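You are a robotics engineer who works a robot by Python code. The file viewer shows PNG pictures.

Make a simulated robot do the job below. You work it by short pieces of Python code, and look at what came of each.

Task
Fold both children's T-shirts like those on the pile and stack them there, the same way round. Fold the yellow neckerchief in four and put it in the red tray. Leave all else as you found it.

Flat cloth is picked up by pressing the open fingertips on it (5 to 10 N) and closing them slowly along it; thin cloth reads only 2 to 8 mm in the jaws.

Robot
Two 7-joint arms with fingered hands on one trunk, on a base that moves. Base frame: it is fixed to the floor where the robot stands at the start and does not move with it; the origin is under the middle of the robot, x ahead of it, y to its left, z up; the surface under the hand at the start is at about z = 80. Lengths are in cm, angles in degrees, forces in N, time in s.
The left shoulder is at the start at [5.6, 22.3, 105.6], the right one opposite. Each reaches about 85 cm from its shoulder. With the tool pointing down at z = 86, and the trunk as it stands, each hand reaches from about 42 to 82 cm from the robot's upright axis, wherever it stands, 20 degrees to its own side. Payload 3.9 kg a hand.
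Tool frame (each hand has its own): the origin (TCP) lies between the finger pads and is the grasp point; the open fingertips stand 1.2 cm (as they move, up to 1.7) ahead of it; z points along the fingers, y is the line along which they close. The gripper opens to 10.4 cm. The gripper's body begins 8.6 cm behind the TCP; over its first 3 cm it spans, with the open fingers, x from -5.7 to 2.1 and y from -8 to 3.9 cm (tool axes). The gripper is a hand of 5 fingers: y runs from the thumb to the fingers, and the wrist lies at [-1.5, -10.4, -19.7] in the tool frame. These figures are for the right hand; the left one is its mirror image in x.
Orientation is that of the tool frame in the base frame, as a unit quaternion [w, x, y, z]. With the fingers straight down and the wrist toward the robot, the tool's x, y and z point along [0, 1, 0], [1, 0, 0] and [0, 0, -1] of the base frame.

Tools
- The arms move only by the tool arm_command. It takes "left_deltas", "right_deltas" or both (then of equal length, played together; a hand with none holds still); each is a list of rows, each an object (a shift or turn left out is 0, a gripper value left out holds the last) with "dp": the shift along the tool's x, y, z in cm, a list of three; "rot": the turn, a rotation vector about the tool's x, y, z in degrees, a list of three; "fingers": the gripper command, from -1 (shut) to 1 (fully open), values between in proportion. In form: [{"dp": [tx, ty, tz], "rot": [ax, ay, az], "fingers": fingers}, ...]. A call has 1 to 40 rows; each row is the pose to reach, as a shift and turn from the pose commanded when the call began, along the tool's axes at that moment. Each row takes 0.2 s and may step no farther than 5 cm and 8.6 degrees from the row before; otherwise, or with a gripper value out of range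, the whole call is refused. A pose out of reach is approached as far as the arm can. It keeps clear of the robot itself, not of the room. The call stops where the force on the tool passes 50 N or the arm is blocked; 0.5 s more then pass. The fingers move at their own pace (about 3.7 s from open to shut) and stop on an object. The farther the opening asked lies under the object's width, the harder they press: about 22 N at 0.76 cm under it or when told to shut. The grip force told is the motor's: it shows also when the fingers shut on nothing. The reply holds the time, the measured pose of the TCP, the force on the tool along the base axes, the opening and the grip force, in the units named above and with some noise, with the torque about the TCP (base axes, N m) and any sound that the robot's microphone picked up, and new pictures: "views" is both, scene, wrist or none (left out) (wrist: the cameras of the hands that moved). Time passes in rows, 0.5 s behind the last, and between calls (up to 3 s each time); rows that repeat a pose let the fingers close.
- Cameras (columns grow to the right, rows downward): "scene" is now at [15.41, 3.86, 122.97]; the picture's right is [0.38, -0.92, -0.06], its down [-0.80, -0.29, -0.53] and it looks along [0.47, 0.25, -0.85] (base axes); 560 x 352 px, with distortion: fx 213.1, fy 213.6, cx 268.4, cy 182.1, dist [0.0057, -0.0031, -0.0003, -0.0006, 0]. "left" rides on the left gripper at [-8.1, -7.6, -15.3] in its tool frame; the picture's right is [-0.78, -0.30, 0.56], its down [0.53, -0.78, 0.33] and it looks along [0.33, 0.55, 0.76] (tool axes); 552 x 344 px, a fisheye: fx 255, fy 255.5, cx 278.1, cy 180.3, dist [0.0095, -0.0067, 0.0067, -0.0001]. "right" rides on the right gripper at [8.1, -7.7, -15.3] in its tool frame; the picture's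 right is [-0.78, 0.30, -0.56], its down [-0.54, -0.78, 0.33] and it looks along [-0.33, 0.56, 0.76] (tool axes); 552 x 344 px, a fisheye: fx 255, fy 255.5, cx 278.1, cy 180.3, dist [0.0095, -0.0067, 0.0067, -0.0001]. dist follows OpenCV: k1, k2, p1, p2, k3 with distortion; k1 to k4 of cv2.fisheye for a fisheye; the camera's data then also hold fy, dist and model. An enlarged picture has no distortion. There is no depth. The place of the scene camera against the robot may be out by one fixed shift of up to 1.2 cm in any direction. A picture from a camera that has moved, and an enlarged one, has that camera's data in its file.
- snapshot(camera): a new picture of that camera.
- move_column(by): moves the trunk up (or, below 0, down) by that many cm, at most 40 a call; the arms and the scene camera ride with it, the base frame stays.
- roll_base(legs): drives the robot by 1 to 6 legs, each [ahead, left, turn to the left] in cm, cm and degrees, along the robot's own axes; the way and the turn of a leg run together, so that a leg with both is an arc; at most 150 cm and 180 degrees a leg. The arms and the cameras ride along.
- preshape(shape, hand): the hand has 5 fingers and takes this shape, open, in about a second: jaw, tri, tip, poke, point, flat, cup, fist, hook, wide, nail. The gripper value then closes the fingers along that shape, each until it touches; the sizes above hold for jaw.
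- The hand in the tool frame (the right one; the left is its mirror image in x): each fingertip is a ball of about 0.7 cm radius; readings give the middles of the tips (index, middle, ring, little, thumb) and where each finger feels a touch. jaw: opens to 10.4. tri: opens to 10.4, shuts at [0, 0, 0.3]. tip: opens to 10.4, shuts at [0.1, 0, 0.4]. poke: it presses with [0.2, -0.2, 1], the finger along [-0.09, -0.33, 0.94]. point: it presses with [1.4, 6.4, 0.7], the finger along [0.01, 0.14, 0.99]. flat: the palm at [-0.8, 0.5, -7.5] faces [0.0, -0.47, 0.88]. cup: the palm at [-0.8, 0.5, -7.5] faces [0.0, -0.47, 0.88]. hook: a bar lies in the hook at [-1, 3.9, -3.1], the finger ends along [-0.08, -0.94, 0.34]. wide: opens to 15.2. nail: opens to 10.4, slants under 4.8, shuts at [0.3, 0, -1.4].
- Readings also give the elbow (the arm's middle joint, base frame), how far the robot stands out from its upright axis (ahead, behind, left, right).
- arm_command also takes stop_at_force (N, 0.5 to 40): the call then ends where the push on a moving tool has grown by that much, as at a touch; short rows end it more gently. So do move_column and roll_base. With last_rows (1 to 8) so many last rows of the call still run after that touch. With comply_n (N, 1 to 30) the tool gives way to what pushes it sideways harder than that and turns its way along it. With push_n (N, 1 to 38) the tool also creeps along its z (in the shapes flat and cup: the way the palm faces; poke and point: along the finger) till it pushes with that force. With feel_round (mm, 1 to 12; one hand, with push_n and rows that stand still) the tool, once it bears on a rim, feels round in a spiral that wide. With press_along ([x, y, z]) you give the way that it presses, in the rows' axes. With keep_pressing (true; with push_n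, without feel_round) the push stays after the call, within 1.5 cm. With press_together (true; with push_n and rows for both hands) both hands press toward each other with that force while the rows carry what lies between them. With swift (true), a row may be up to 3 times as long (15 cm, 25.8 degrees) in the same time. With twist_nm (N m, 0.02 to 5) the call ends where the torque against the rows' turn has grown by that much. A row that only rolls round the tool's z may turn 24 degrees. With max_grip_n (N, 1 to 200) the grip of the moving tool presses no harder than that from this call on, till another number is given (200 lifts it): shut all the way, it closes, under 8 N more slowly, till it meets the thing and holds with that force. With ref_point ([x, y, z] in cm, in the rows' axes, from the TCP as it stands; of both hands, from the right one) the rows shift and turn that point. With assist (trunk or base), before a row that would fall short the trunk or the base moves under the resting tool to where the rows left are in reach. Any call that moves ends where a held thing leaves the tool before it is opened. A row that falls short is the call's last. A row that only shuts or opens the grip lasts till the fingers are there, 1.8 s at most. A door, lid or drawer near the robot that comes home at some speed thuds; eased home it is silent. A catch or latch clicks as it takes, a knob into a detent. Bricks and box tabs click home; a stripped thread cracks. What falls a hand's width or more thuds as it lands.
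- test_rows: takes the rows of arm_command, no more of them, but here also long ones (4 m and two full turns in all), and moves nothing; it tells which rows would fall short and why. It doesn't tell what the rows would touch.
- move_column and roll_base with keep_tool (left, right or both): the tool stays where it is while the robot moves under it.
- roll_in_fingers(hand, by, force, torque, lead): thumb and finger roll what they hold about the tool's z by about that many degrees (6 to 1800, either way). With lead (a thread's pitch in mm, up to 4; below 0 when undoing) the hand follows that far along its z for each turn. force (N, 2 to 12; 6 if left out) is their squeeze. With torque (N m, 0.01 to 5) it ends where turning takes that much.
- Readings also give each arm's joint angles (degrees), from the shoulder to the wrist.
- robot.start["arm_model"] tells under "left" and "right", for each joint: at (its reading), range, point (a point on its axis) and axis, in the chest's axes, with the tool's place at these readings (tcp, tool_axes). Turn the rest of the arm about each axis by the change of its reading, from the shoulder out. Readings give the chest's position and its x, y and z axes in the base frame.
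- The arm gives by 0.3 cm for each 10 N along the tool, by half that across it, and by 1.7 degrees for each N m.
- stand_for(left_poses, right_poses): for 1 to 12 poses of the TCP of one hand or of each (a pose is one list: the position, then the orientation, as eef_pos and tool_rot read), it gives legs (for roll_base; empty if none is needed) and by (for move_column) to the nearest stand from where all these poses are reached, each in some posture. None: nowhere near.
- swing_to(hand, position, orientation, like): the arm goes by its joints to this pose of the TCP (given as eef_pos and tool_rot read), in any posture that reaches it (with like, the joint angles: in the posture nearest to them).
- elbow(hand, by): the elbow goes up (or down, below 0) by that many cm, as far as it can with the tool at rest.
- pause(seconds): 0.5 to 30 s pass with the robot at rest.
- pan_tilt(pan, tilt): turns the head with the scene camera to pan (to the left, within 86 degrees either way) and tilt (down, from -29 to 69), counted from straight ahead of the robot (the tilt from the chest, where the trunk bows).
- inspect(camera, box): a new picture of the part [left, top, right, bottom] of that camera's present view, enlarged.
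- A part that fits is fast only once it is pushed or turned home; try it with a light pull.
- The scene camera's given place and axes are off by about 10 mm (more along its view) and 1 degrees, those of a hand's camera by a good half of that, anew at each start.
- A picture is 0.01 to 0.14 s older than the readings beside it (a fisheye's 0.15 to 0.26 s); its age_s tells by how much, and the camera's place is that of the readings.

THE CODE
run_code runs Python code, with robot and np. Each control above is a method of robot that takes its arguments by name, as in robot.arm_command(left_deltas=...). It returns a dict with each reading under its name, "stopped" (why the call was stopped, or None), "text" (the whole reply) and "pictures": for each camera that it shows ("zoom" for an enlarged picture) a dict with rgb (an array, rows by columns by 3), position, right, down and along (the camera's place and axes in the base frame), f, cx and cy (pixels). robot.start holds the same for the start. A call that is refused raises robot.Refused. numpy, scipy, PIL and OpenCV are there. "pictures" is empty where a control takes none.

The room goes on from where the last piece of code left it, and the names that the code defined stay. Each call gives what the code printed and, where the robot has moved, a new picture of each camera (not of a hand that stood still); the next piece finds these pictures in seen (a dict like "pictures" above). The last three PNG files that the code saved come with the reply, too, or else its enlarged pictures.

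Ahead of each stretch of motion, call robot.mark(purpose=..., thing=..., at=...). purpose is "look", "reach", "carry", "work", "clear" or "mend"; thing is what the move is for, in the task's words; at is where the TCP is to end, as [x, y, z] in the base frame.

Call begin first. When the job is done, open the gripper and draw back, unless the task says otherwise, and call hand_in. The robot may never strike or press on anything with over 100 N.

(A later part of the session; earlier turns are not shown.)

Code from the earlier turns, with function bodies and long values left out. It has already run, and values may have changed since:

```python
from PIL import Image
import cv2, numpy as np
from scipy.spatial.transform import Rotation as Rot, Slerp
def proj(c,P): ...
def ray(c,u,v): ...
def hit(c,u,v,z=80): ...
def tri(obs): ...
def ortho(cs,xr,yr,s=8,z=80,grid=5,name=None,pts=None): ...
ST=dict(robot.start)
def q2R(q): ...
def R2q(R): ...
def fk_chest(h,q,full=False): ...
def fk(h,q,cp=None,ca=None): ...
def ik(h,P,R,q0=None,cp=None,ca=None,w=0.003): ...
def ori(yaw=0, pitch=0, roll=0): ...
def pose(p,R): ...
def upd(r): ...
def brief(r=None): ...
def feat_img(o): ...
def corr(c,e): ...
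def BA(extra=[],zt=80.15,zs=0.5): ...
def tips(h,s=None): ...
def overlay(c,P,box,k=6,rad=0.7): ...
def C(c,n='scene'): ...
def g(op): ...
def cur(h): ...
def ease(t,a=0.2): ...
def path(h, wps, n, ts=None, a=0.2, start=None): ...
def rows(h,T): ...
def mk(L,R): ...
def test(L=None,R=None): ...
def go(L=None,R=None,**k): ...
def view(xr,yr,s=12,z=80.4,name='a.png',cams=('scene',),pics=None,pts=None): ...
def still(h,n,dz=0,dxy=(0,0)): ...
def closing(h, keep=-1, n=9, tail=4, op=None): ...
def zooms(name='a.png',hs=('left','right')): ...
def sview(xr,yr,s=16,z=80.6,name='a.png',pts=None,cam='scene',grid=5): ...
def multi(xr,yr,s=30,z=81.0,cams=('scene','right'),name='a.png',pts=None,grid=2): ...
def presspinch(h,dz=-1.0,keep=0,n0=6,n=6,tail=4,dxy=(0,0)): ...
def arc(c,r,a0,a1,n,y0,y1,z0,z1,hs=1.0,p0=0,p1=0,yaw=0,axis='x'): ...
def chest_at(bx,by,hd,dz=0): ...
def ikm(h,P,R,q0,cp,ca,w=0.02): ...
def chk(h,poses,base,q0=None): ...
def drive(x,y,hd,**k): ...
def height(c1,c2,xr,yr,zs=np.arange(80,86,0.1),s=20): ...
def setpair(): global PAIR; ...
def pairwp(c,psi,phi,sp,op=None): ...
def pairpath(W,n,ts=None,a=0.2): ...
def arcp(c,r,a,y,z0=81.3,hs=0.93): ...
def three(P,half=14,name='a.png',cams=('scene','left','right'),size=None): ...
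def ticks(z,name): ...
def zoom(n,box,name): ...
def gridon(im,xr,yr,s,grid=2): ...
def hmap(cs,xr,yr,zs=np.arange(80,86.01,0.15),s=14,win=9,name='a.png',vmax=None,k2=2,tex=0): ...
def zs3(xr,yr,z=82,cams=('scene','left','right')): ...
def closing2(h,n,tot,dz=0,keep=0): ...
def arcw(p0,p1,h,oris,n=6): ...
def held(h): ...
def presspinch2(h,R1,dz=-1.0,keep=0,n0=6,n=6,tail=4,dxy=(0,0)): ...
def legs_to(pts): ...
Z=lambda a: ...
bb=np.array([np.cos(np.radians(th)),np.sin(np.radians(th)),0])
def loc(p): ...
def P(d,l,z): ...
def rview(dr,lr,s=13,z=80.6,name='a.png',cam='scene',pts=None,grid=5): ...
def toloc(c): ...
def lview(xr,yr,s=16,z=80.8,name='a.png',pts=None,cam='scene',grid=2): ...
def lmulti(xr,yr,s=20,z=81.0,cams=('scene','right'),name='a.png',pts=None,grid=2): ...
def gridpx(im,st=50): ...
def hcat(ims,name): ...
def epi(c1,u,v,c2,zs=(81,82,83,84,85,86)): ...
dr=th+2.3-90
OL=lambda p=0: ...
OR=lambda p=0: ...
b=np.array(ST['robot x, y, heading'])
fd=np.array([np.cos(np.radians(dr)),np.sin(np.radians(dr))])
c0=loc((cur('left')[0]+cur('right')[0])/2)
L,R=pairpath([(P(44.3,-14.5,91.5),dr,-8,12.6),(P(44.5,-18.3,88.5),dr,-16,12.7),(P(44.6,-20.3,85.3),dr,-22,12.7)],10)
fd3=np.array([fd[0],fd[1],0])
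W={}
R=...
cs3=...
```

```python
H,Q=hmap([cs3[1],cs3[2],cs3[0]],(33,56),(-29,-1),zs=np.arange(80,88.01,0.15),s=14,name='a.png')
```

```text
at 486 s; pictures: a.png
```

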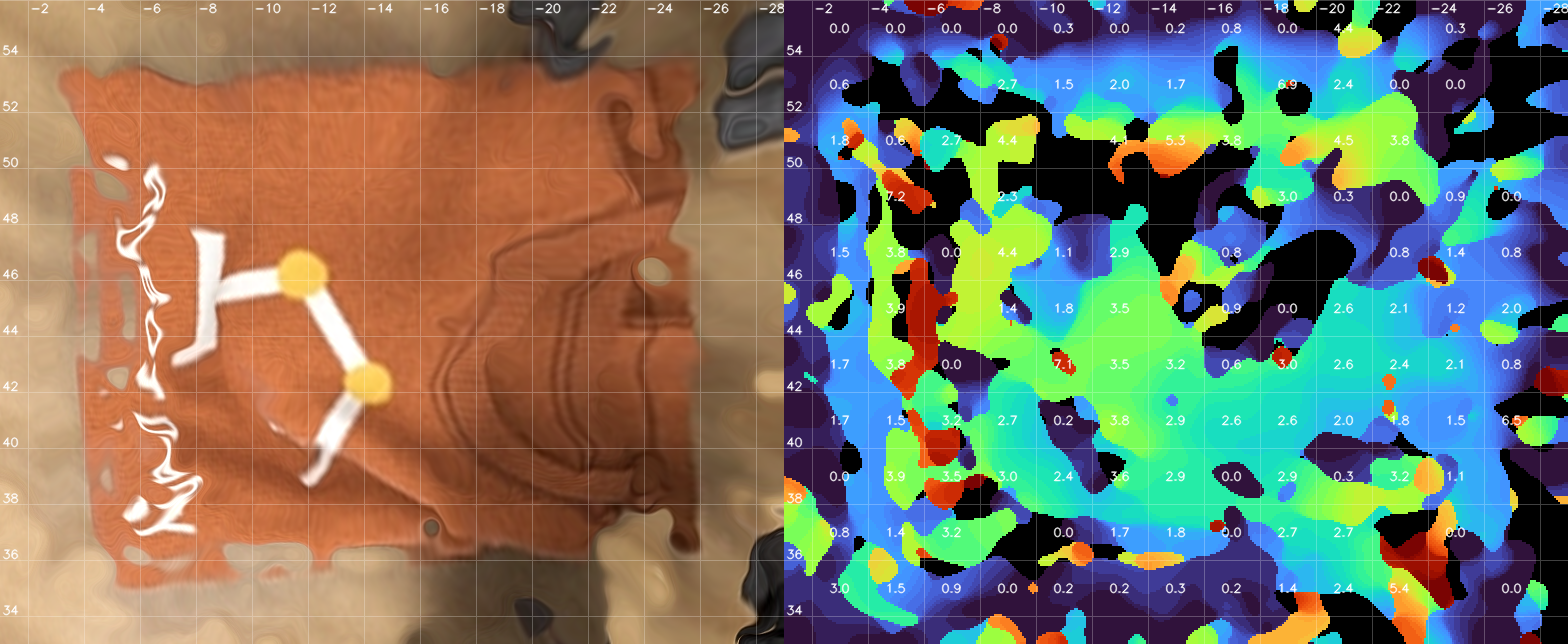

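```python
gL=P(51.9,-19.5,82.0); gR=P(37.4,-19.8,82.0)
RL=ori(dr-90,10,0); RR=ori(dr+90,10,0)
for base in [(2.16,81.76,-35.7),(2.5,68,-32),(2.5,64,-25)]:
    print(base)
    chk('left',[(gL,RL),(gL+[0,0,27],RL)],base); chk('right',[(gR,RR),(gR+[0,0,27],RR)],base)
print('pile')
for base in [(-17,-3.5,0),(-14,4,-12)]:
    chk('left',[((22,2,108),ori(-90,10,0)),((38,2,90),ori(-90,10,0))],base); chk('right',[((22,-9,108),ori(90,10,0)),((38,-9,90),ori(90,10,0))],base)
```

```text
(2.16, 81.76, -35.7)
   l [55. 57. 82.] err 2.0 margin 5 [  69.    2.  -35.    7.   79.  -89. -115.] el [ 42.  81. 110.]
   l [ 55.  57. 109.] err 0.0 margin 7 [  86.   10.  -43.   28.   95. -108.  -86.] el [ 46.  84. 120.]
   r [43. 49. 82.] err 0.0 margin 40 [ 38.  17. -38.  76.  66. -63. -45.] el [ 2. 44. 97.]
   r [ 43.  49. 109.] err 0.0 margin 34 [ 67.  23. -41.  89.  78. -81. -19.] el [  7.  37. 110.]
(2.5, 68, -32)
   l [55. 57. 82.] err 0.0 margin 19 [  55.   22.  -44.   42.   92.  -96. -105.] el [ 44.  82. 104.]
   l [ 55.  57. 109.] err 0.0 margin 9 [  80.   32.  -54.   60.  115. -106.  -77.] el [ 48.  85. 117.]
   r [43. 49. 82.] err 0.0 margin 44 [ 39.  21. -59.  93.  53. -51. -14.] el [ 4. 29. 97.]
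   r [ 43.  49. 109.] err 0.0 margin 38 [ 70.  22. -54. 106.  70. -75.   7.] el [ 12.  24. 111.]
(2.5, 64, -25)
   l [55. 57. 82.] err 0.0 margin 16 [  59.   16.  -46.   34.   90.  -99. -111.] el [ 42.  79. 106.]
   l [ 55.  57. 109.] err 0.0 margin 6 [  82.   27.  -57.   55.  116. -109.  -82.] el [ 46.  83. 118.]
   r [43. 49. 82.] err 0.0 margin 44 [ 39.  26. -63. 100.  44. -49.   2.] el [ 7. 24. 98.]
   r [ 43.  49. 109.] err 0.0 margin 31 [ 71.  26. -57. 113.  66. -74.  19.] el [ 15.  20. 112.]
pile
   l [ 22   2 108] err 0.0 margin 34 [ 62.  35. -43. 110.  96. -81. -24.] el [  9.  37. 109.]
   l [38  2 90] err 0.0 margin 41 [ 59.  19. -51.  60.  93. -74. -66.] el [ 12.  28. 106.]
   r [ 22  -9 108] err 0.0 margin 23 [ 55.  29. -31. 111.  90. -92. -24.] el [  9. -40. 105.]
   r [38 -9 90] err 0.0 margin 37 [ 56.  18. -43.  60.  87. -78. -66.] el [ 12. -34. 104.]
   l [ 22   2 108] err 0.0 margin 20 [ 60.  41. -44. 124.  88. -76.  -5.] el [ 19.  41. 110.]
   l [38  2 90] err 0.0 margin 50 [ 51.  32. -50.  82.  88. -65. -48.] el [ 18.  37. 104.]
   r [ 22  -9 108] err 0.0 margin 19 [ 56.  26. -32. 107.  97. -96. -33.] el [  5. -36. 106.]
   r [38 -9 90] err 0.0 margin 32 [ 60.  12. -47.  53.  90. -83. -76.] el [ 10. -29. 106.]
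at 486 s; pictures: none, as the robot has not moved
```

```python
robot.mark(purpose='reach',thing='folded orange T-shirt, both side edges',at=list(np.round(gL,1)))
r=drive(2.0,68,-36,keep_tool='both')
hL=P(52.0,-19.3,85.6); hR=P(37.3,-19.7,85.6)
L=path('left',[(hL+[0,0,4.5]+0.5*bb,ori(dr-70,8,-2),2.7),(hL,RL,2.7)],16,ts=[11,16]); R=path('right',[(hR+[0,0,4.5]-0.5*bb,ori(dr+70,8,2),2.7),(hR,RR,2.7)],16,ts=[11,16])
print(test(L,R)[:300])
```

```text
t 489.3 stopped: None
l [54.68, 55.52, 91.81] F [0.1, 0.1, 0.3] op 2.92 g 0.0 q [45.9, 44.6, -41.8, 97.2, 66.3, -72.4, 2.8] el [44.3, 92.6, 105.3]
r [44.13, 48.31, 91.82] F [-0.2, -0.4, -0.5] op 2.9 g 0.0 q [46.0, -1.6, -56.0, 95.4, 11.1, -101.0, 66.6] el [11.2, 37.3, 99.1]
base [2.07, 68.33, -35.9]
left max step 1.26 6.4
right max step 1.26 6.5
every row is in reach
left fingertips at the last pose, as now bent (base frame): [[52.8, 56.4, 85.6], [53.8, 55.0, 85.6], [54.8, 53.6, 86.0], [55.6, 52.5, 87.2], [56.8, 58.4, 84.9]]
right fingertips at the last pose, as now bent (base frame): [[44.2, 50.9, 85.6], [45.2, 49.5, 85.6], [46.0, 48.1, 86.0], [47.0, 46.8, 87.2], [40.9, 47.9, 84.9]]
every row is in reach
left fingertips at the last pose, as now bent (base frame): [[52.8, 56.4, 85.6], [53.8, 55.0, 85.6], [54.8, 53.6, 86.0], [55.6, 52.5, 87.2], [56.8, 58.4, 84.9]]
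right fingertips at the last pose, as now bent (base frame): [[44.2, 50.9, 85.6], [45.2, 49.5, 85.6], [46.0, 48.1, 86
at 489 s; pictures: scene
```

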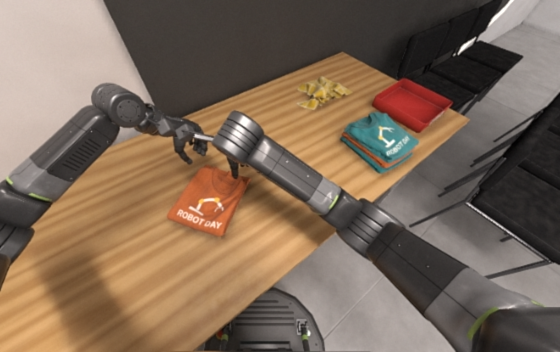

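```python
r=go(L,R)
pts=[loc(t) for h in ('left','right') for t in tips(h)[[0,1,4]]]; print(pts)
lmulti((31,58),(-29,-1),s=22,z=81.5,name='b.png',cams=('scene','left','right'),pts=pts)
zooms('z.png')
```

```text
t 493.0 stopped: None
l [55.01, 57.22, 85.59] F [-0.1, 0.2, 0.1] op 2.81 g 0.0 q [52.9, 31.3, -42.8, 55.0, 96.8, -96.6, -96.9] el [44.9, 84.5, 104.9]
r [42.8, 49.14, 85.62] F [0.2, -0.4, -0.7] op 2.76 g 0.0 q [48.2, 18.7, -65.7, 92.8, 57.2, -51.3, -10.1] el [4.4, 28.3, 100.6]
[array([ 49.8, -18.8,  85.6]), array([ 49.8, -20.5,  85.6]), array([ 54.1, -19.2,  84.9]), array([ 39.5, -19. ,  85.5]), array([ 39.6, -20.7,  85.6]), array([ 35.2, -19.8,  84.9])]
at 493 s; pictures: scene, right, left, b.png, z.png
```

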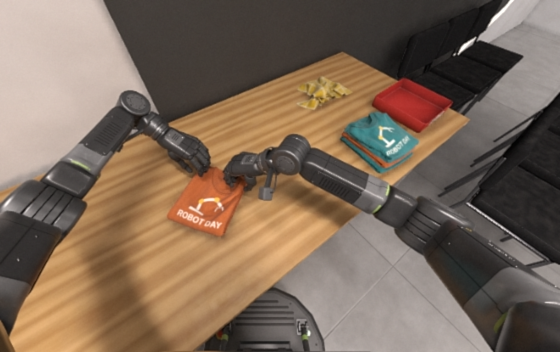

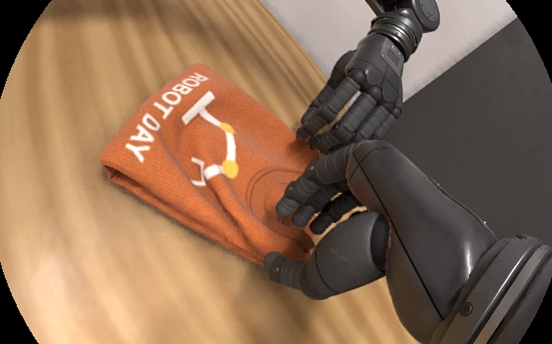

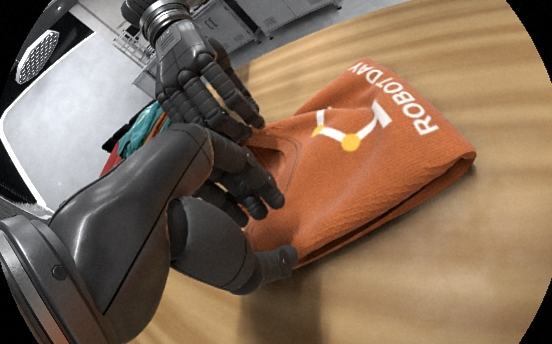

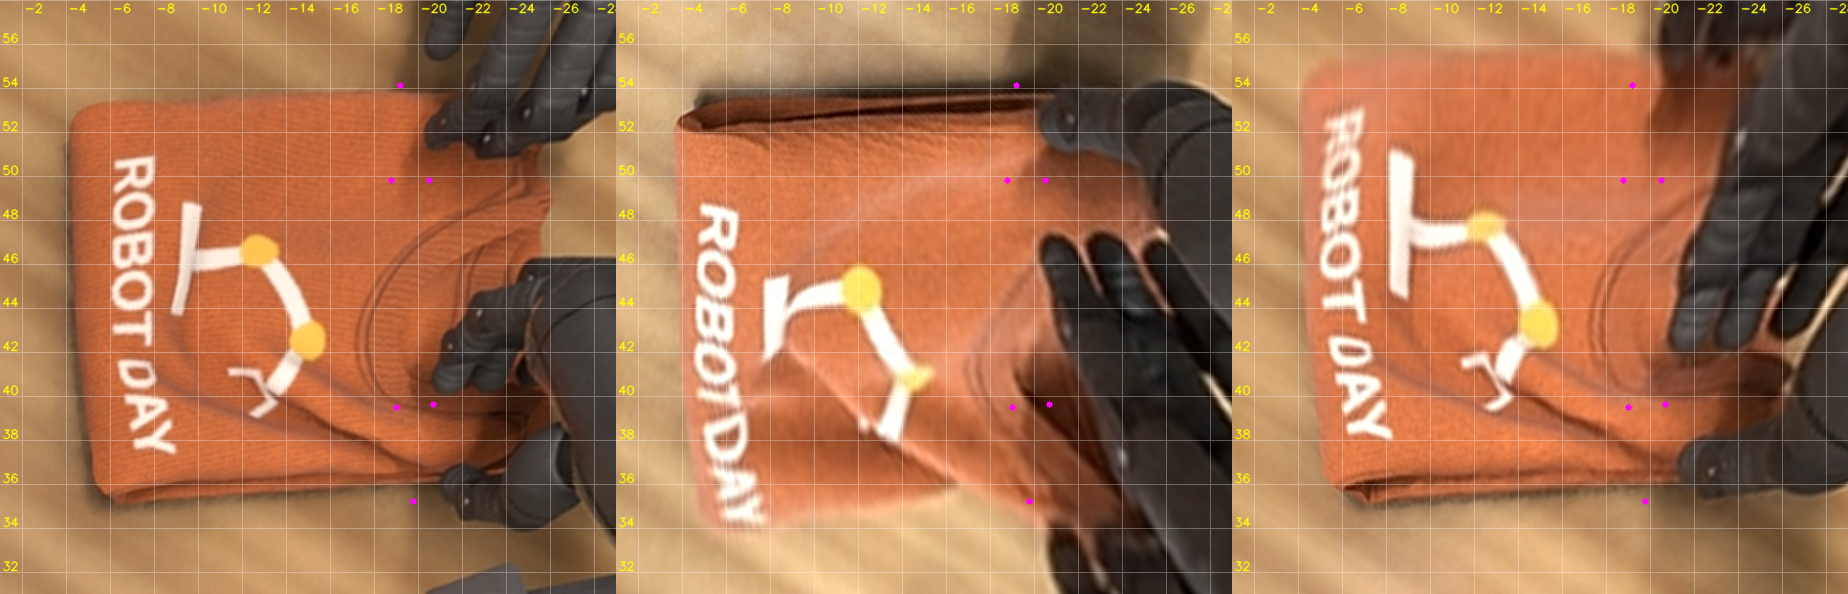

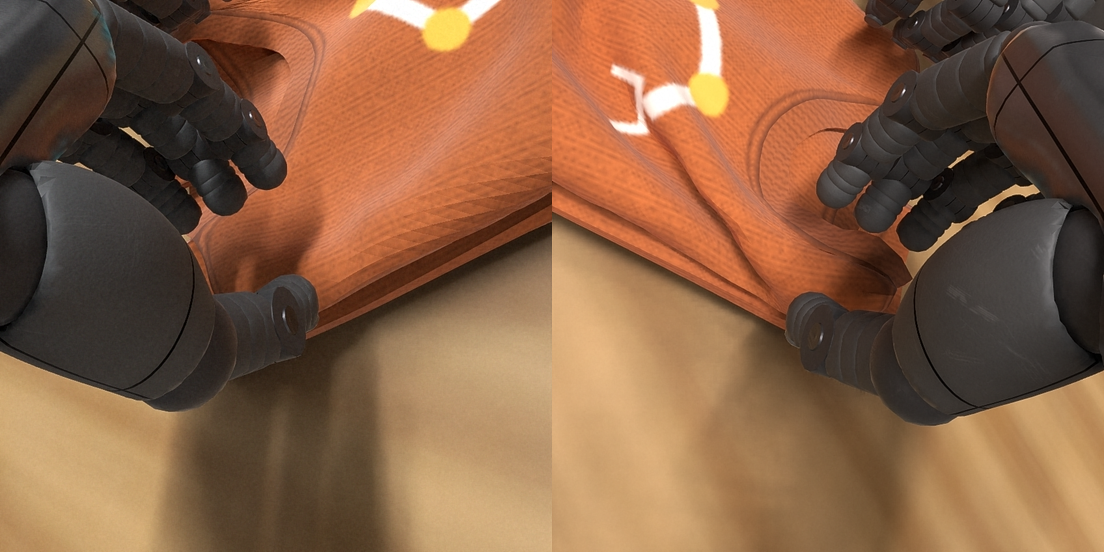

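```python
pl,Rl=cur('left'); pr,Rr=cur('right')
L=path('left',[(pl+0.6*bb+[0,0,-1.0],Rl,None),(pl+0.6*bb+[0,0,-2.8],Rl,None)],4); R=path('right',[(pr-0.2*bb+[0,0,-1.0],Rr,None),(pr-0.2*bb+[0,0,-2.8],Rr,None)],4)
r=go(L,R)
z1=[robot.inspect(camera=h,box=[200,170,400,330])['pictures']['zoom']['rgb'] for h in ('left','right')]
r=go(presspinch('left',dz=-1.0,keep=1.0,n0=5,n=7),presspinch('right',dz=-1.0,keep=1.0,n0=5,n=7),push_n=7)
print(held('left'),held('right'),loc(cur('left')[0]),loc(cur('right')[0]))
z2=[robot.inspect(camera=h,box=[200,170,400,330])['pictures']['zoom']['rgb'] for h in ('left','right')]
Image.fromarray(np.vstack([np.hstack(z1),np.hstack(z2)])).save('z.png')
lview((31,58),(-29,-1),s=22,z=82.5,name='b.png')
```

```text
t 495.0 stopped: None
l [55.57, 57.43, 82.84] F [-0.2, 0.2, 0.1] op 2.81 g 0.1 q [52.7, 29.3, -43.3, 48.7, 95.3, -95.7, -102.0] el [44.6, 83.4, 104.4]
r [42.56, 49.07, 82.86] F [0.0, -0.5, -0.6] op 2.76 g 0.0 q [46.0, 18.5, -66.5, 90.2, 56.8, -48.2, -12.6] el [3.8, 28.9, 99.6]
t 498.7 stopped: None
l [54.53, 56.68, 81.66] F [1.4, 0.1, 7.3] op 0.9 g 22.3 q [51.3, 28.2, -43.1, 48.9, 94.6, -94.1, -102.1] el [44.1, 83.1, 103.7]
r [43.68, 49.74, 81.68] F [-1.8, -1.7, 7.7] op 0.92 g 22.0 q [45.6, 16.0, -67.0, 86.1, 56.7, -46.2, -14.4] el [4.7, 29.9, 99.2]
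True True [ 51.3 -19.5  81.7] [ 38.4 -19.7  81.7]
at 500 s; pictures: scene, right, left, z.png, b.png
```

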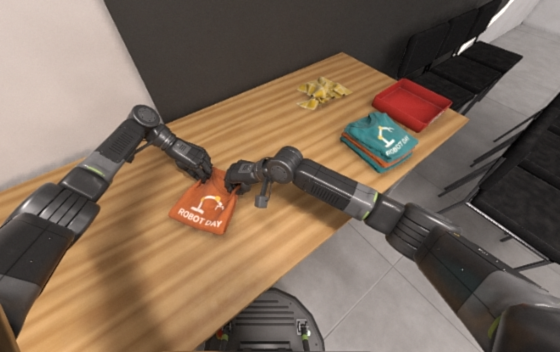

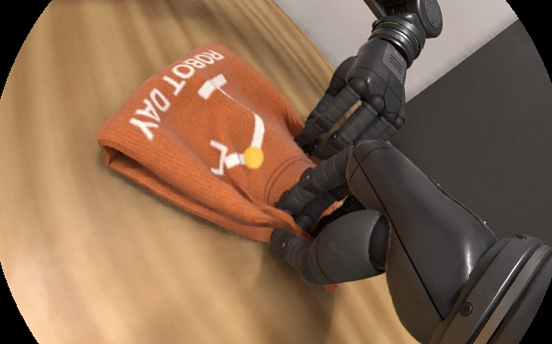

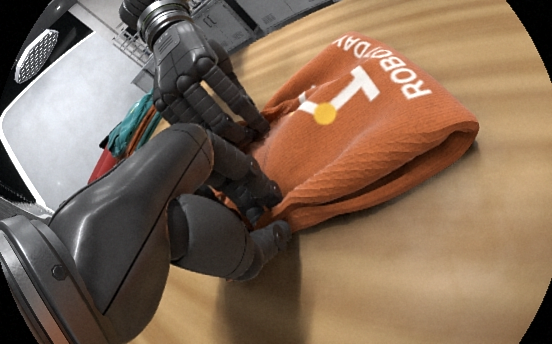

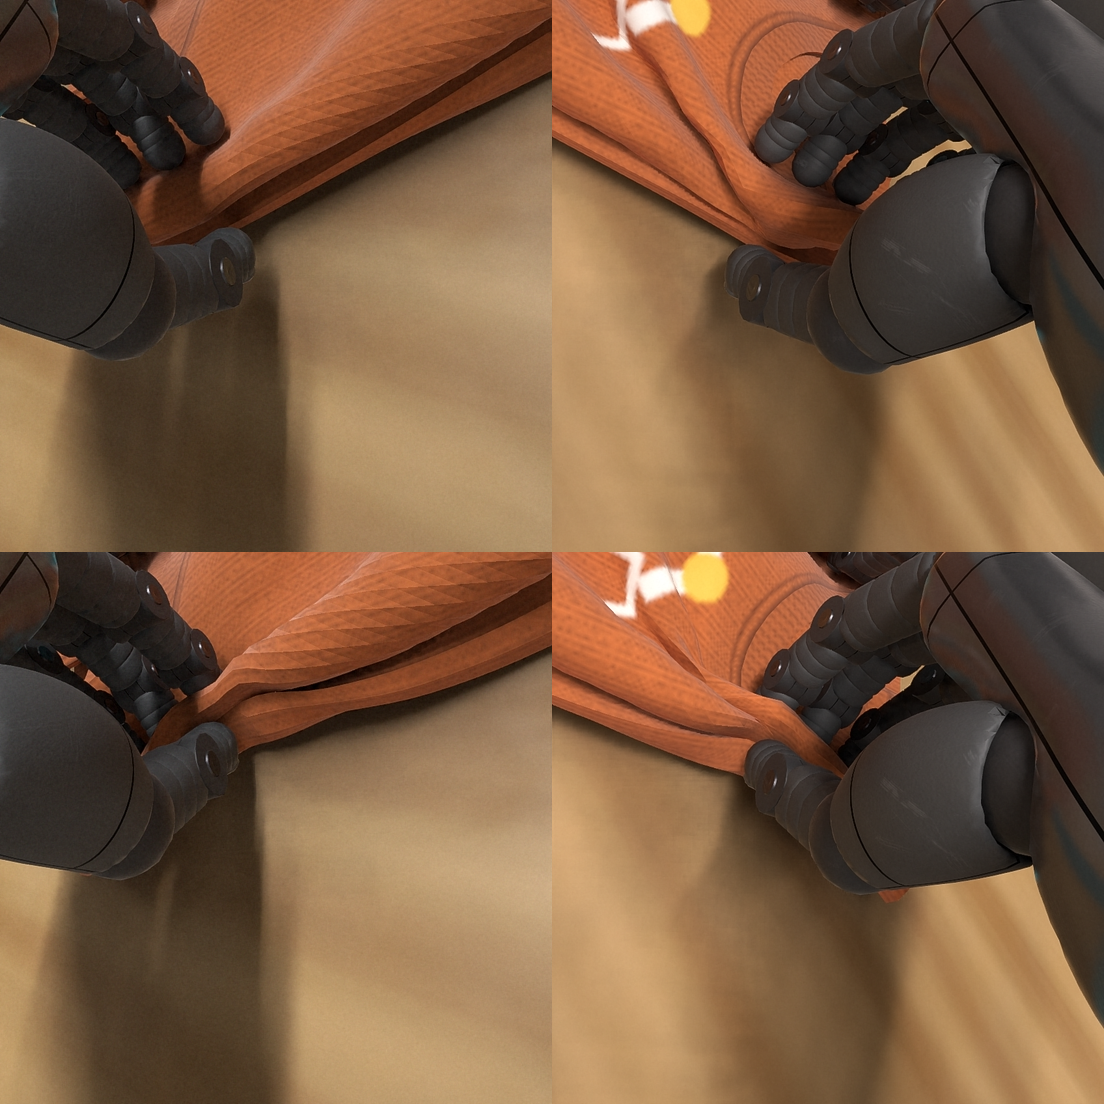

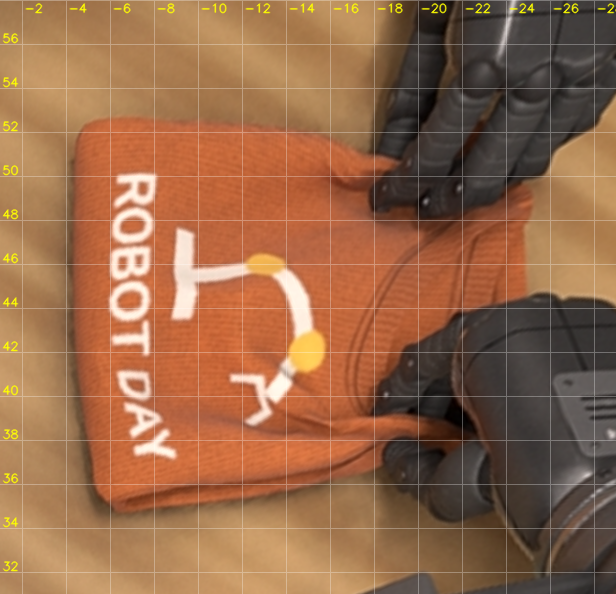

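```python
robot.mark(purpose='carry',thing='folded orange T-shirt to the pile',at=[37,-3.5,90])
setpair(); c0=(cur('left')[0]+cur('right')[0])/2; d_=cur('left')[0]-cur('right')[0]; ps=np.degrees(np.arctan2(d_[1],d_[0]))-90; sp=np.linalg.norm(d_)
L,R=pairpath([(c0+[0,0,3.5]-0.3*fd3,ps,6,sp),(c0+[0,0,8.5]-2.0*fd3,ps,16,sp)],7)
print(test(L,R)[:80])
r=go(L,R)
z2=[robot.inspect(camera=h,box=b_)['pictures']['zoom']['rgb'] for h,b_ in (('left',[200,120,480,344]),('right',[72,120,352,344]))]
Image.fromarray(np.hstack(z2)).save('z.png')
```

```text
centre [49.11 53.21 81.67] psi -57.4 spacing 12.88
left max step 1.57 3.0
right max step 1.57 3.0
every row is in reach
left fingertips at the last pose, as now bent (base frame): [[52.0, 58.2, 89.4], [53.1, 56.9, 89.9], [54.4, 55.9, 90.6], [55.1, 55.1, 92.2], [53.7, 58.8, 89.6]]
right fingertips at the last pose, as now bent (base frame): [[43.3, 52.6, 89.2], [44.1, 51.1, 89.8], [44.6, 49.5, 90.5], [45.1, 48.5, 92.1], [42.1, 51.3, 89.5]]
every row is in reach
left fingertips at the last pose, as now bent (base frame)
t 501.7 stopped: None
l [53.38, 58.44, 89.82] F [-0.3, 0.0, -0.4] op 0.39 g 21.4 q [41.7, 41.5, -32.9, 79.5, 100.3, -88.0, -96.7] el [43.2, 91.9, 103.3]
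r [42.59, 51.4, 89.71] F [0.3, -0.3, -1.6] op 0.46 g 21.7 q [48.4, 16.3, -67.6, 105.1, 34.9, -59.9, 0.1] el [5.4, 29.2, 100.3]
at 502 s; pictures: scene, right, left, z.png
```

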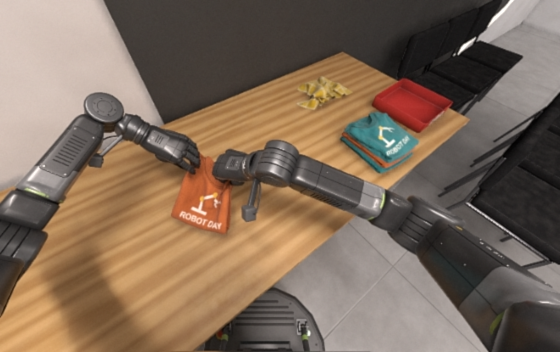

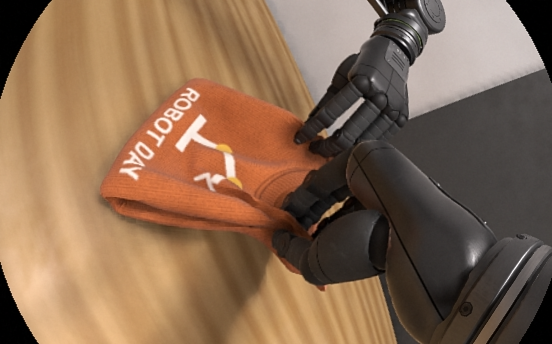

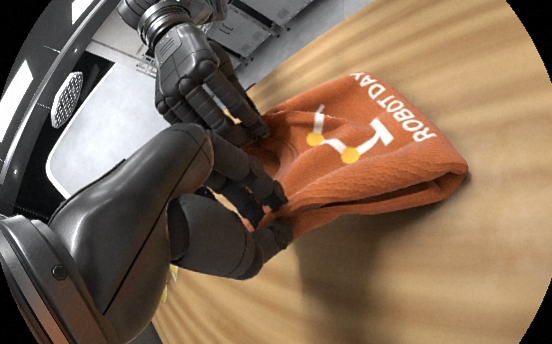

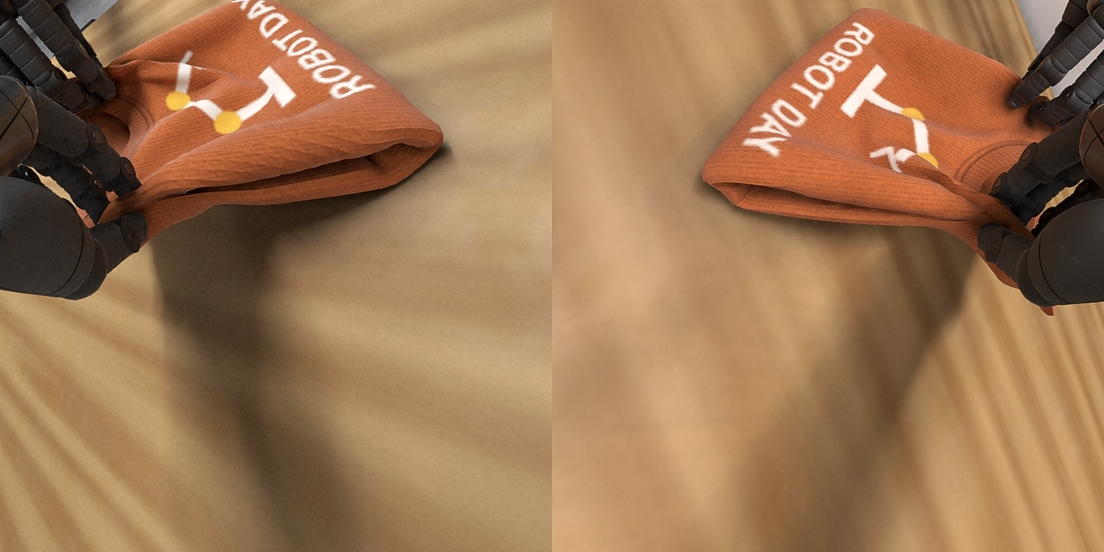

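```python
b=np.array(ST['robot x, y, heading']); hb=np.array([np.cos(np.radians(b[2])),np.sin(np.radians(b[2])),0])
c1=(cur('left')[0]+cur('right')[0])/2; tgt=np.array([b[0],b[1],106.5])+43*hb
L,R=pairpath([(c1+[0,0,7]-4.5*fd3,ps+4,24,sp),(tgt,b[2],24,sp)],13)
print(test(L,R)[:80])
r=go(L,R)
z2=[robot.inspect(camera=h,box=b_)['pictures']['zoom']['rgb'] for h,b_ in (('left',[200,120,480,344]),('right',[72,120,352,344]))]
Image.fromarray(np.hstack(z2)).save('z.png')
```

```text
left max step 3.56 3.1
right max step 3.84 3.1
every row is in reach
left fingertips at the last pose, as now bent (base frame): [[39.3, 47.6, 105.8], [41.0, 46.8, 106.7], [42.5, 46.6, 107.6], [43.1, 46.2, 109.3], [40.6, 48.8, 106.1]]
right fingertips at the last pose, as now bent (base frame): [[33.5, 39.1, 106.0], [34.4, 38.1, 106.7], [35.4, 36.9, 107.6], [35.9, 36.2, 109.4], [32.7, 37.5, 106.2]]
every row is in reach
left fingertips at the last pose, as now bent (base frame)
t 505.9 stopped: None
l [40.58, 48.28, 106.35] F [-0.2, -0.1, 0.2] op 0.28 g 21.8 q [52.3, 38.0, -37.8, 120.3, 77.0, -73.2, -35.5] el [45.5, 88.2, 106.0]
r [32.9, 37.8, 106.43] F [0.3, -0.7, -1.8] op 0.46 g 22.1 q [60.2, 44.0, -47.9, 118.6, 84.7, -65.4, -38.8] el [-4.8, 19.0, 109.9]
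at 506 s; pictures: scene, right, left, z.png
```

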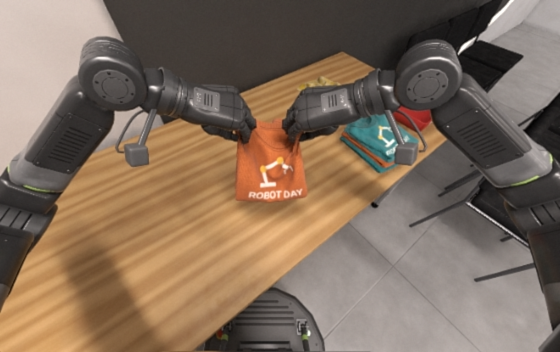

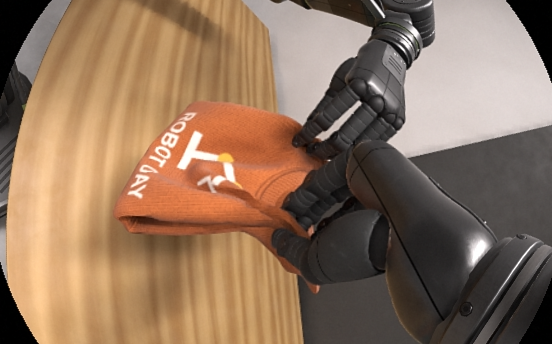

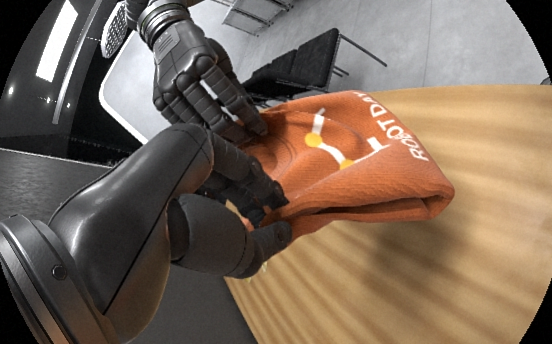

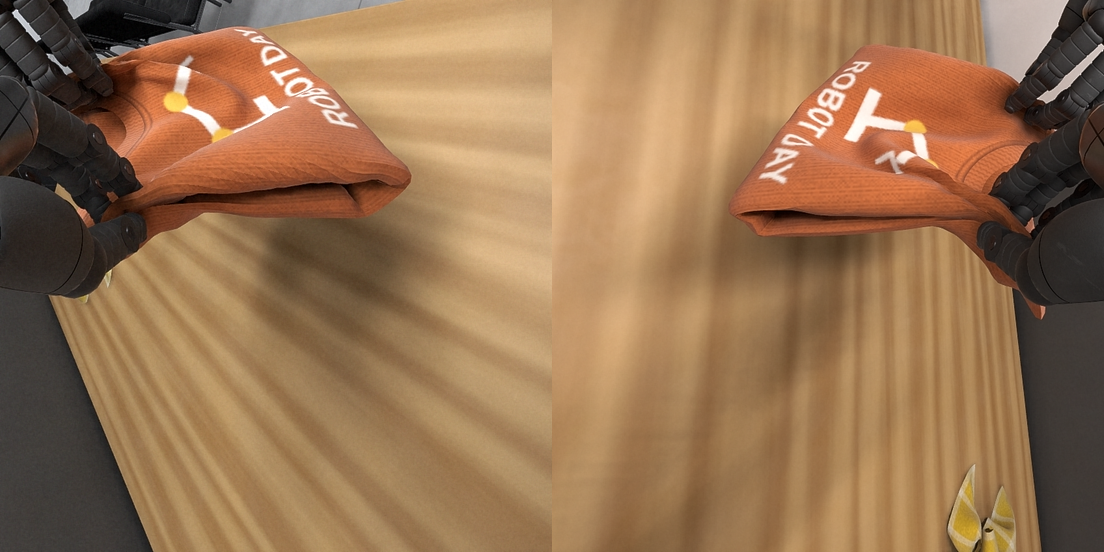

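```python
cs=C(seen['scene'],'scene'); cl=C(seen['left'],'left'); cr=C(seen['right'],'right')
c1=(cur('left')[0]+cur('right')[0])/2; hl=np.array([-hb[1],hb[0],0])
for a_,b_ in [((236,198),(cl,454,192)),((307,196),(cr,115,210))]:
    t=tri([(cs,*a_),b_]); q=t[0]-c1; print(t,np.round([q@hb,q@hl,q[2]],1))
```

```text
(array([34.24, 53.85, 94.41]), [0.43710883629071184, 0.4371088362907246]) [ -8.4   7.3 -12. ]
(array([24.94, 39.95, 95.82]), [0.27119016658632544, 0.2711901665863388]) [ -7.7  -9.4 -10.6]
at 506 s; pictures: none, as the robot has not moved
```

```python
r=drive(-13,-2.7,0)
setpair()
cs=C(seen['scene'],'scene'); cl=C(seen['left'],'left'); cr=C(seen['right'],'right')
zoom('scene',[200,100,340,240],'z.png')
for a_,b_ in [((236,198),(cl,454,192)),((307,196),(cr,115,210))]:
    print(tri([(cs,*a_),b_]))
```

```text
t 513.3 stopped: None
l [29.56, 3.29, 106.35] F [-0.4, 0.0, 0.1] op 0.25 g 21.9 q [52.3, 38.0, -37.7, 120.3, 77.1, -73.2, -35.6] el [10.6, 38.6, 106.0]
r [29.31, -9.72, 106.43] F [0.6, -0.3, -1.6] op 0.41 g 21.7 q [60.2, 44.0, -47.9, 118.6, 84.8, -65.4, -38.8] el [9.3, -46.9, 109.9]
base [-13.3, -2.7, -1.0]
centre [ 29.43  -3.22 106.39] psi -1.1 spacing 13.01
(array([34.24, 53.85, 94.41]), [0.43710883629071184, 0.4371088362907246])
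(array([24.94, 39.95, 95.82]), [0.27119016658632544, 0.2711901665863388])
at 513 s; pictures: scene, right, left, z.png
```

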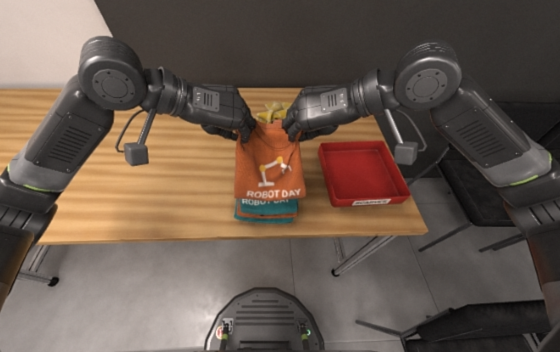

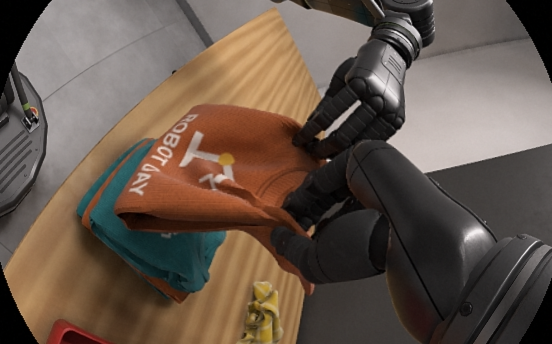

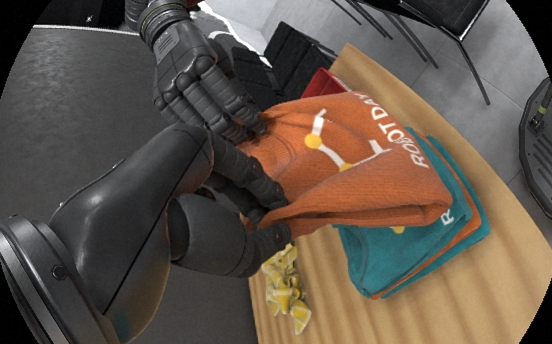

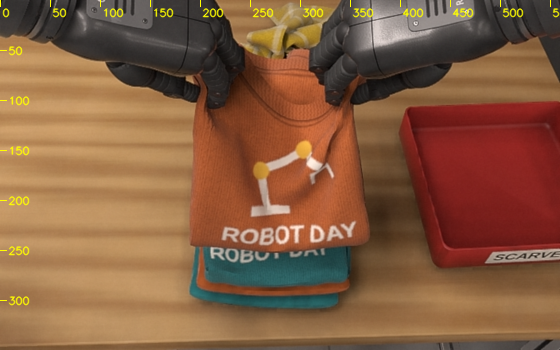

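```python
cs=C(seen['scene'],'scene'); cl=C(seen['left'],'left'); cr=C(seen['right'],'right')
for a_,b_ in [((234.5,197),(cl,451,205)),((306,197),(cr,115,209))]:
    print(tri([(cs,*a_),b_]))
L,R=pairpath([((30.3,-2.7,100.5),0,-2,13.0),((33.8,-2.8,96.5),0,-10,13.0),((36.2,-3.0,92.0),0,-19,13.0)],13)
print(test(L,R)[:80])
r=go(L,R)
multi((14,50),(-20,14),s=18,z=88,cams=('scene','left','right'),grid=2)
```

```text
(array([22.07,  4.56, 93.38]), [0.16850453989204697, 0.16850453989206512])
(array([ 21.54, -12.41,  95.22]), [0.40600565904029706, 0.4060056590402937])
left max step 1.69 2.8
right max step 1.66 2.8
every row is in reach
left fingertips at the last pose, as now bent (base frame): [[35.4, 2.2, 91.7], [37.2, 2.5, 91.9], [39.0, 3.2, 92.4], [40.3, 3.3, 93.7], [36.0, 4.0, 91.7]]
right fingertips at the last pose, as now bent (base frame): [[35.8, -8.2, 91.7], [37.3, -8.4, 91.9], [39.0, -8.9, 92.3], [40.3, -9.0, 93.7], [35.9, -9.8, 91.8]]
every row is in reach
left fingertips at the last pose, as now bent (base frame)
t 517.3 stopped: None
l [36.12, 3.42, 92.03] F [-0.2, 0.0, 0.2] op 0.25 g 22.0 q [48.3, 29.1, -43.7, 87.8, 83.8, -71.9, -52.8] el [11.3, 34.1, 102.6]
r [36.22, -9.55, 92.02] F [0.2, -0.3, -0.9] op 0.41 g 21.7 q [55.1, 30.9, -53.4, 83.3, 93.9, -68.5, -60.0] el [11.7, -40.7, 105.3]
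at 518 s; pictures: scene, right, left, a.png
```

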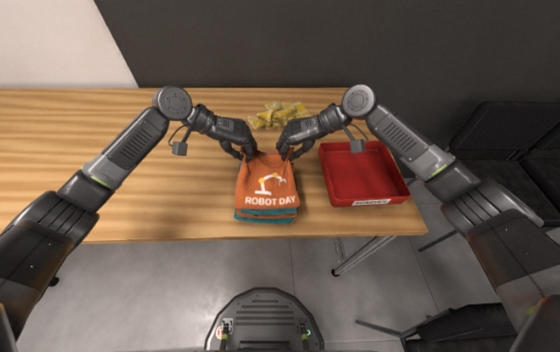

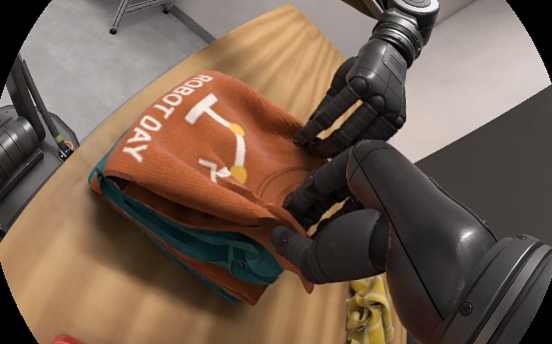

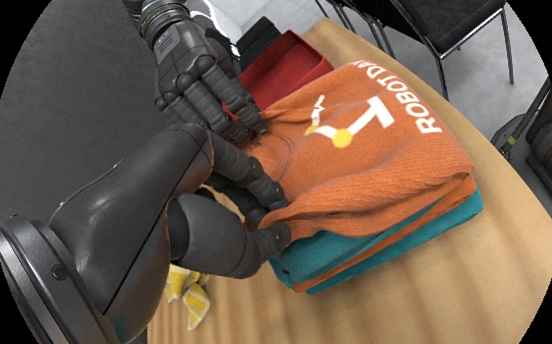

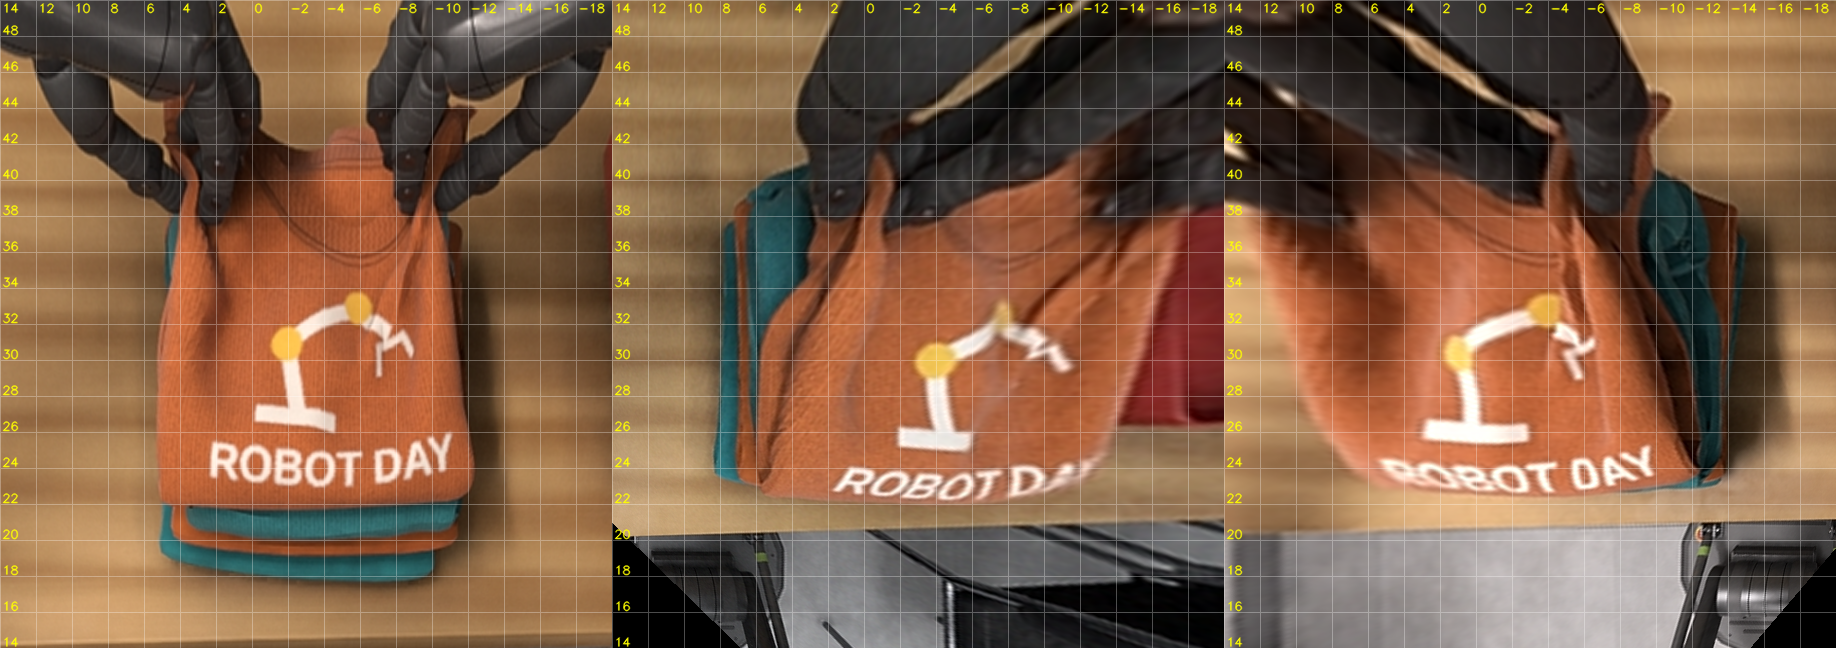

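```python
L,R=pairpath([((37.1,-3.2,88.7),0,-23,13.6)],5)
r=go(L,R)
robot.mark(purpose='clear',thing='folded orange T-shirt on the pile',at=[37,-3.2,97])
L,R=pairpath([((37.1,-3.2,88.6),0,-23,16.2,2.2),((37.1,-3.2,88.8),0,-23,19.6,2.4),((37.0,-3.2,92),0,-20,21,2.5),((37,-3.2,97),0,-15,25,2.5)],14,ts=[5,8,11,14],a=0)
print(test(L,R)[:80])
r=go(L,R)
cs3=multi((14,50),(-20,14),s=18,z=89,cams=('scene','left','right'),grid=2)
```

```text
t 519.7 stopped: None
l [37.11, 3.59, 88.71] F [0.1, -0.2, 0.4] op 0.25 g 21.7 q [48.2, 26.2, -44.2, 78.6, 85.8, -72.8, -57.8] el [11.8, 32.6, 102.0]
r [37.05, -10.06, 88.7] F [-0.4, -0.2, 0.0] op 0.41 g 22.1 q [54.3, 27.7, -53.6, 73.8, 96.0, -70.6, -64.6] el [12.2, -39.1, 104.5]
left max step 2.06 1.7
right max step 2.06 1.7
every row is in reach
left fingertips at the last pose, as now bent (base frame): [[36.2, 8.1, 96.6], [38.1, 8.4, 96.9], [39.8, 9.1, 97.5], [40.9, 9.2, 99.0], [36.9, 9.8, 96.7]]
right fingertips at the last pose, as now bent (base frame): [[36.6, -14.3, 96.7], [38.1, -14.6, 97.0], [39.8, -15.0, 97.4], [41.0, -15.2, 99.0], [36.7, -15.9, 96.8]]
every row is in reach
left fingertips at the last pose, as now bent (base frame)
t 523.1 stopped: None
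l [37.03, 9.29, 97.0] F [0.0, 0.1, 0.3] op 2.37 g 0.0 q [49.8, 36.1, -38.1, 91.5, 88.1, -75.7, -55.2] el [10.4, 37.7, 104.7]
r [37.02, -15.72, 97.02] F [0.2, -0.4, -1.1] op 2.46 g 0.0 q [57.3, 38.4, -48.8, 86.2, 98.4, -72.9, -62.9] el [10.4, -44.4, 107.7]
at 523 s; pictures: scene, right, left, a.png
```

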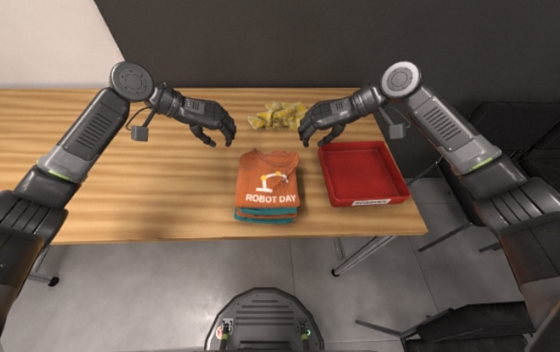

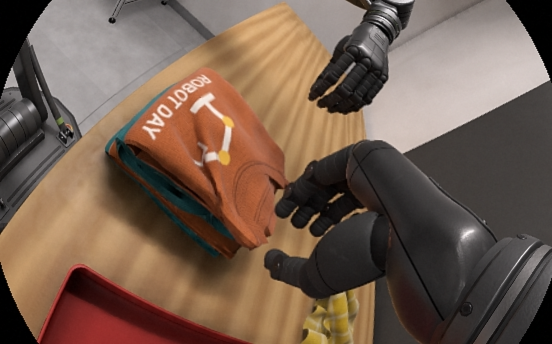

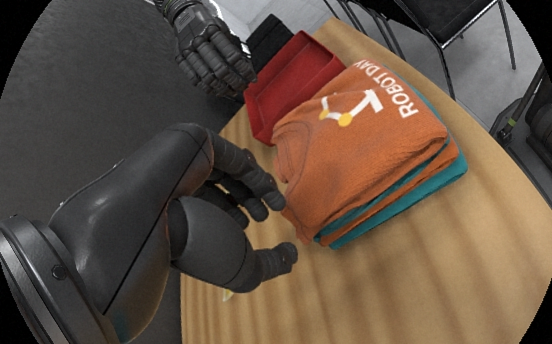

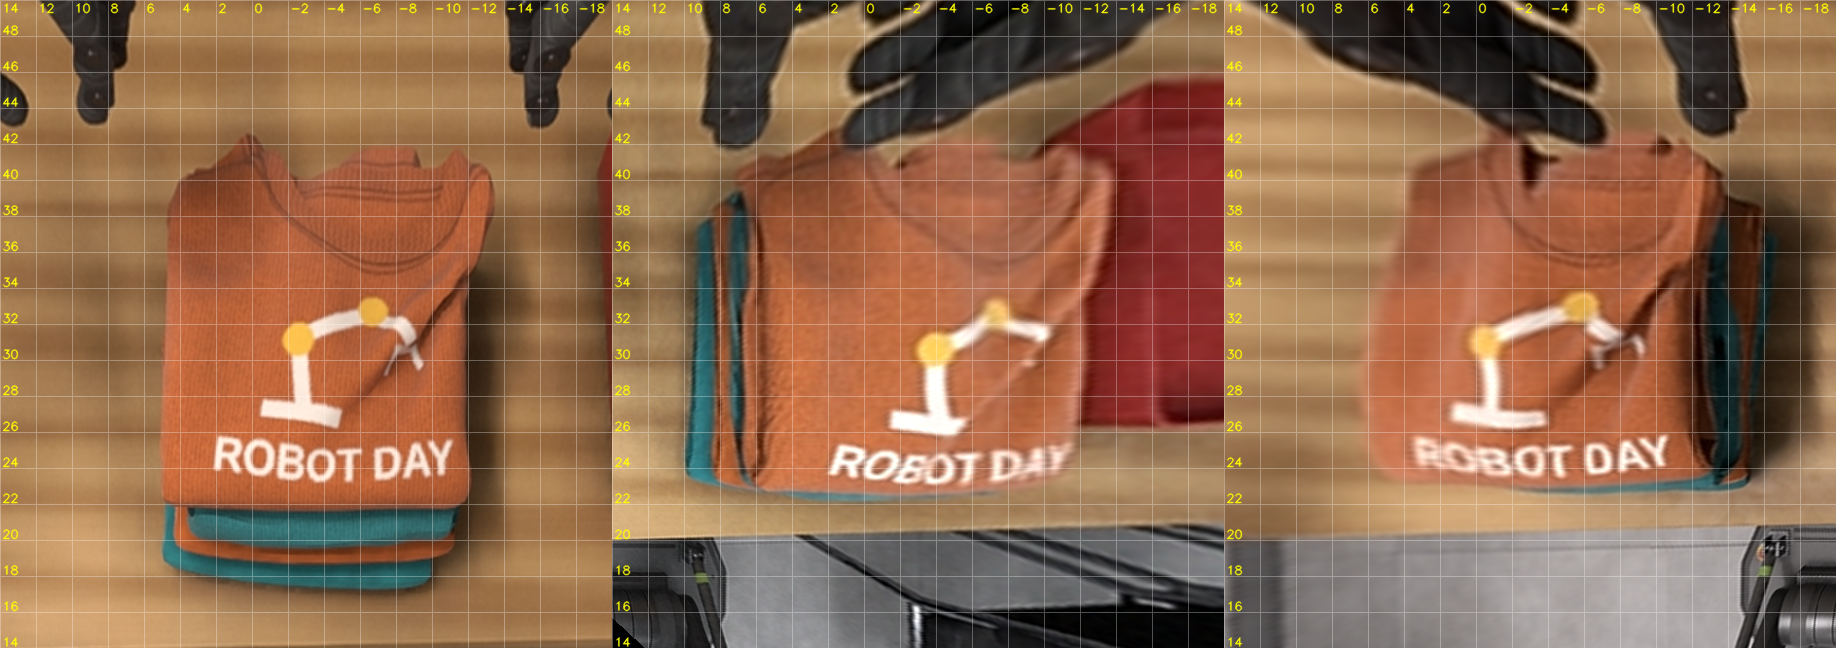

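```python
z1=robot.inspect(camera='scene',box=[240,90,320,140])['pictures']['zoom']
Image.fromarray(z1['rgb']).resize((1120,700),Image.LANCZOS).save('z.png')
sview((54,84),(-28,10),s=28,z=81.0,name='a.png',grid=2)
```

```text
at 523 s; pictures: z.png, a.png
```

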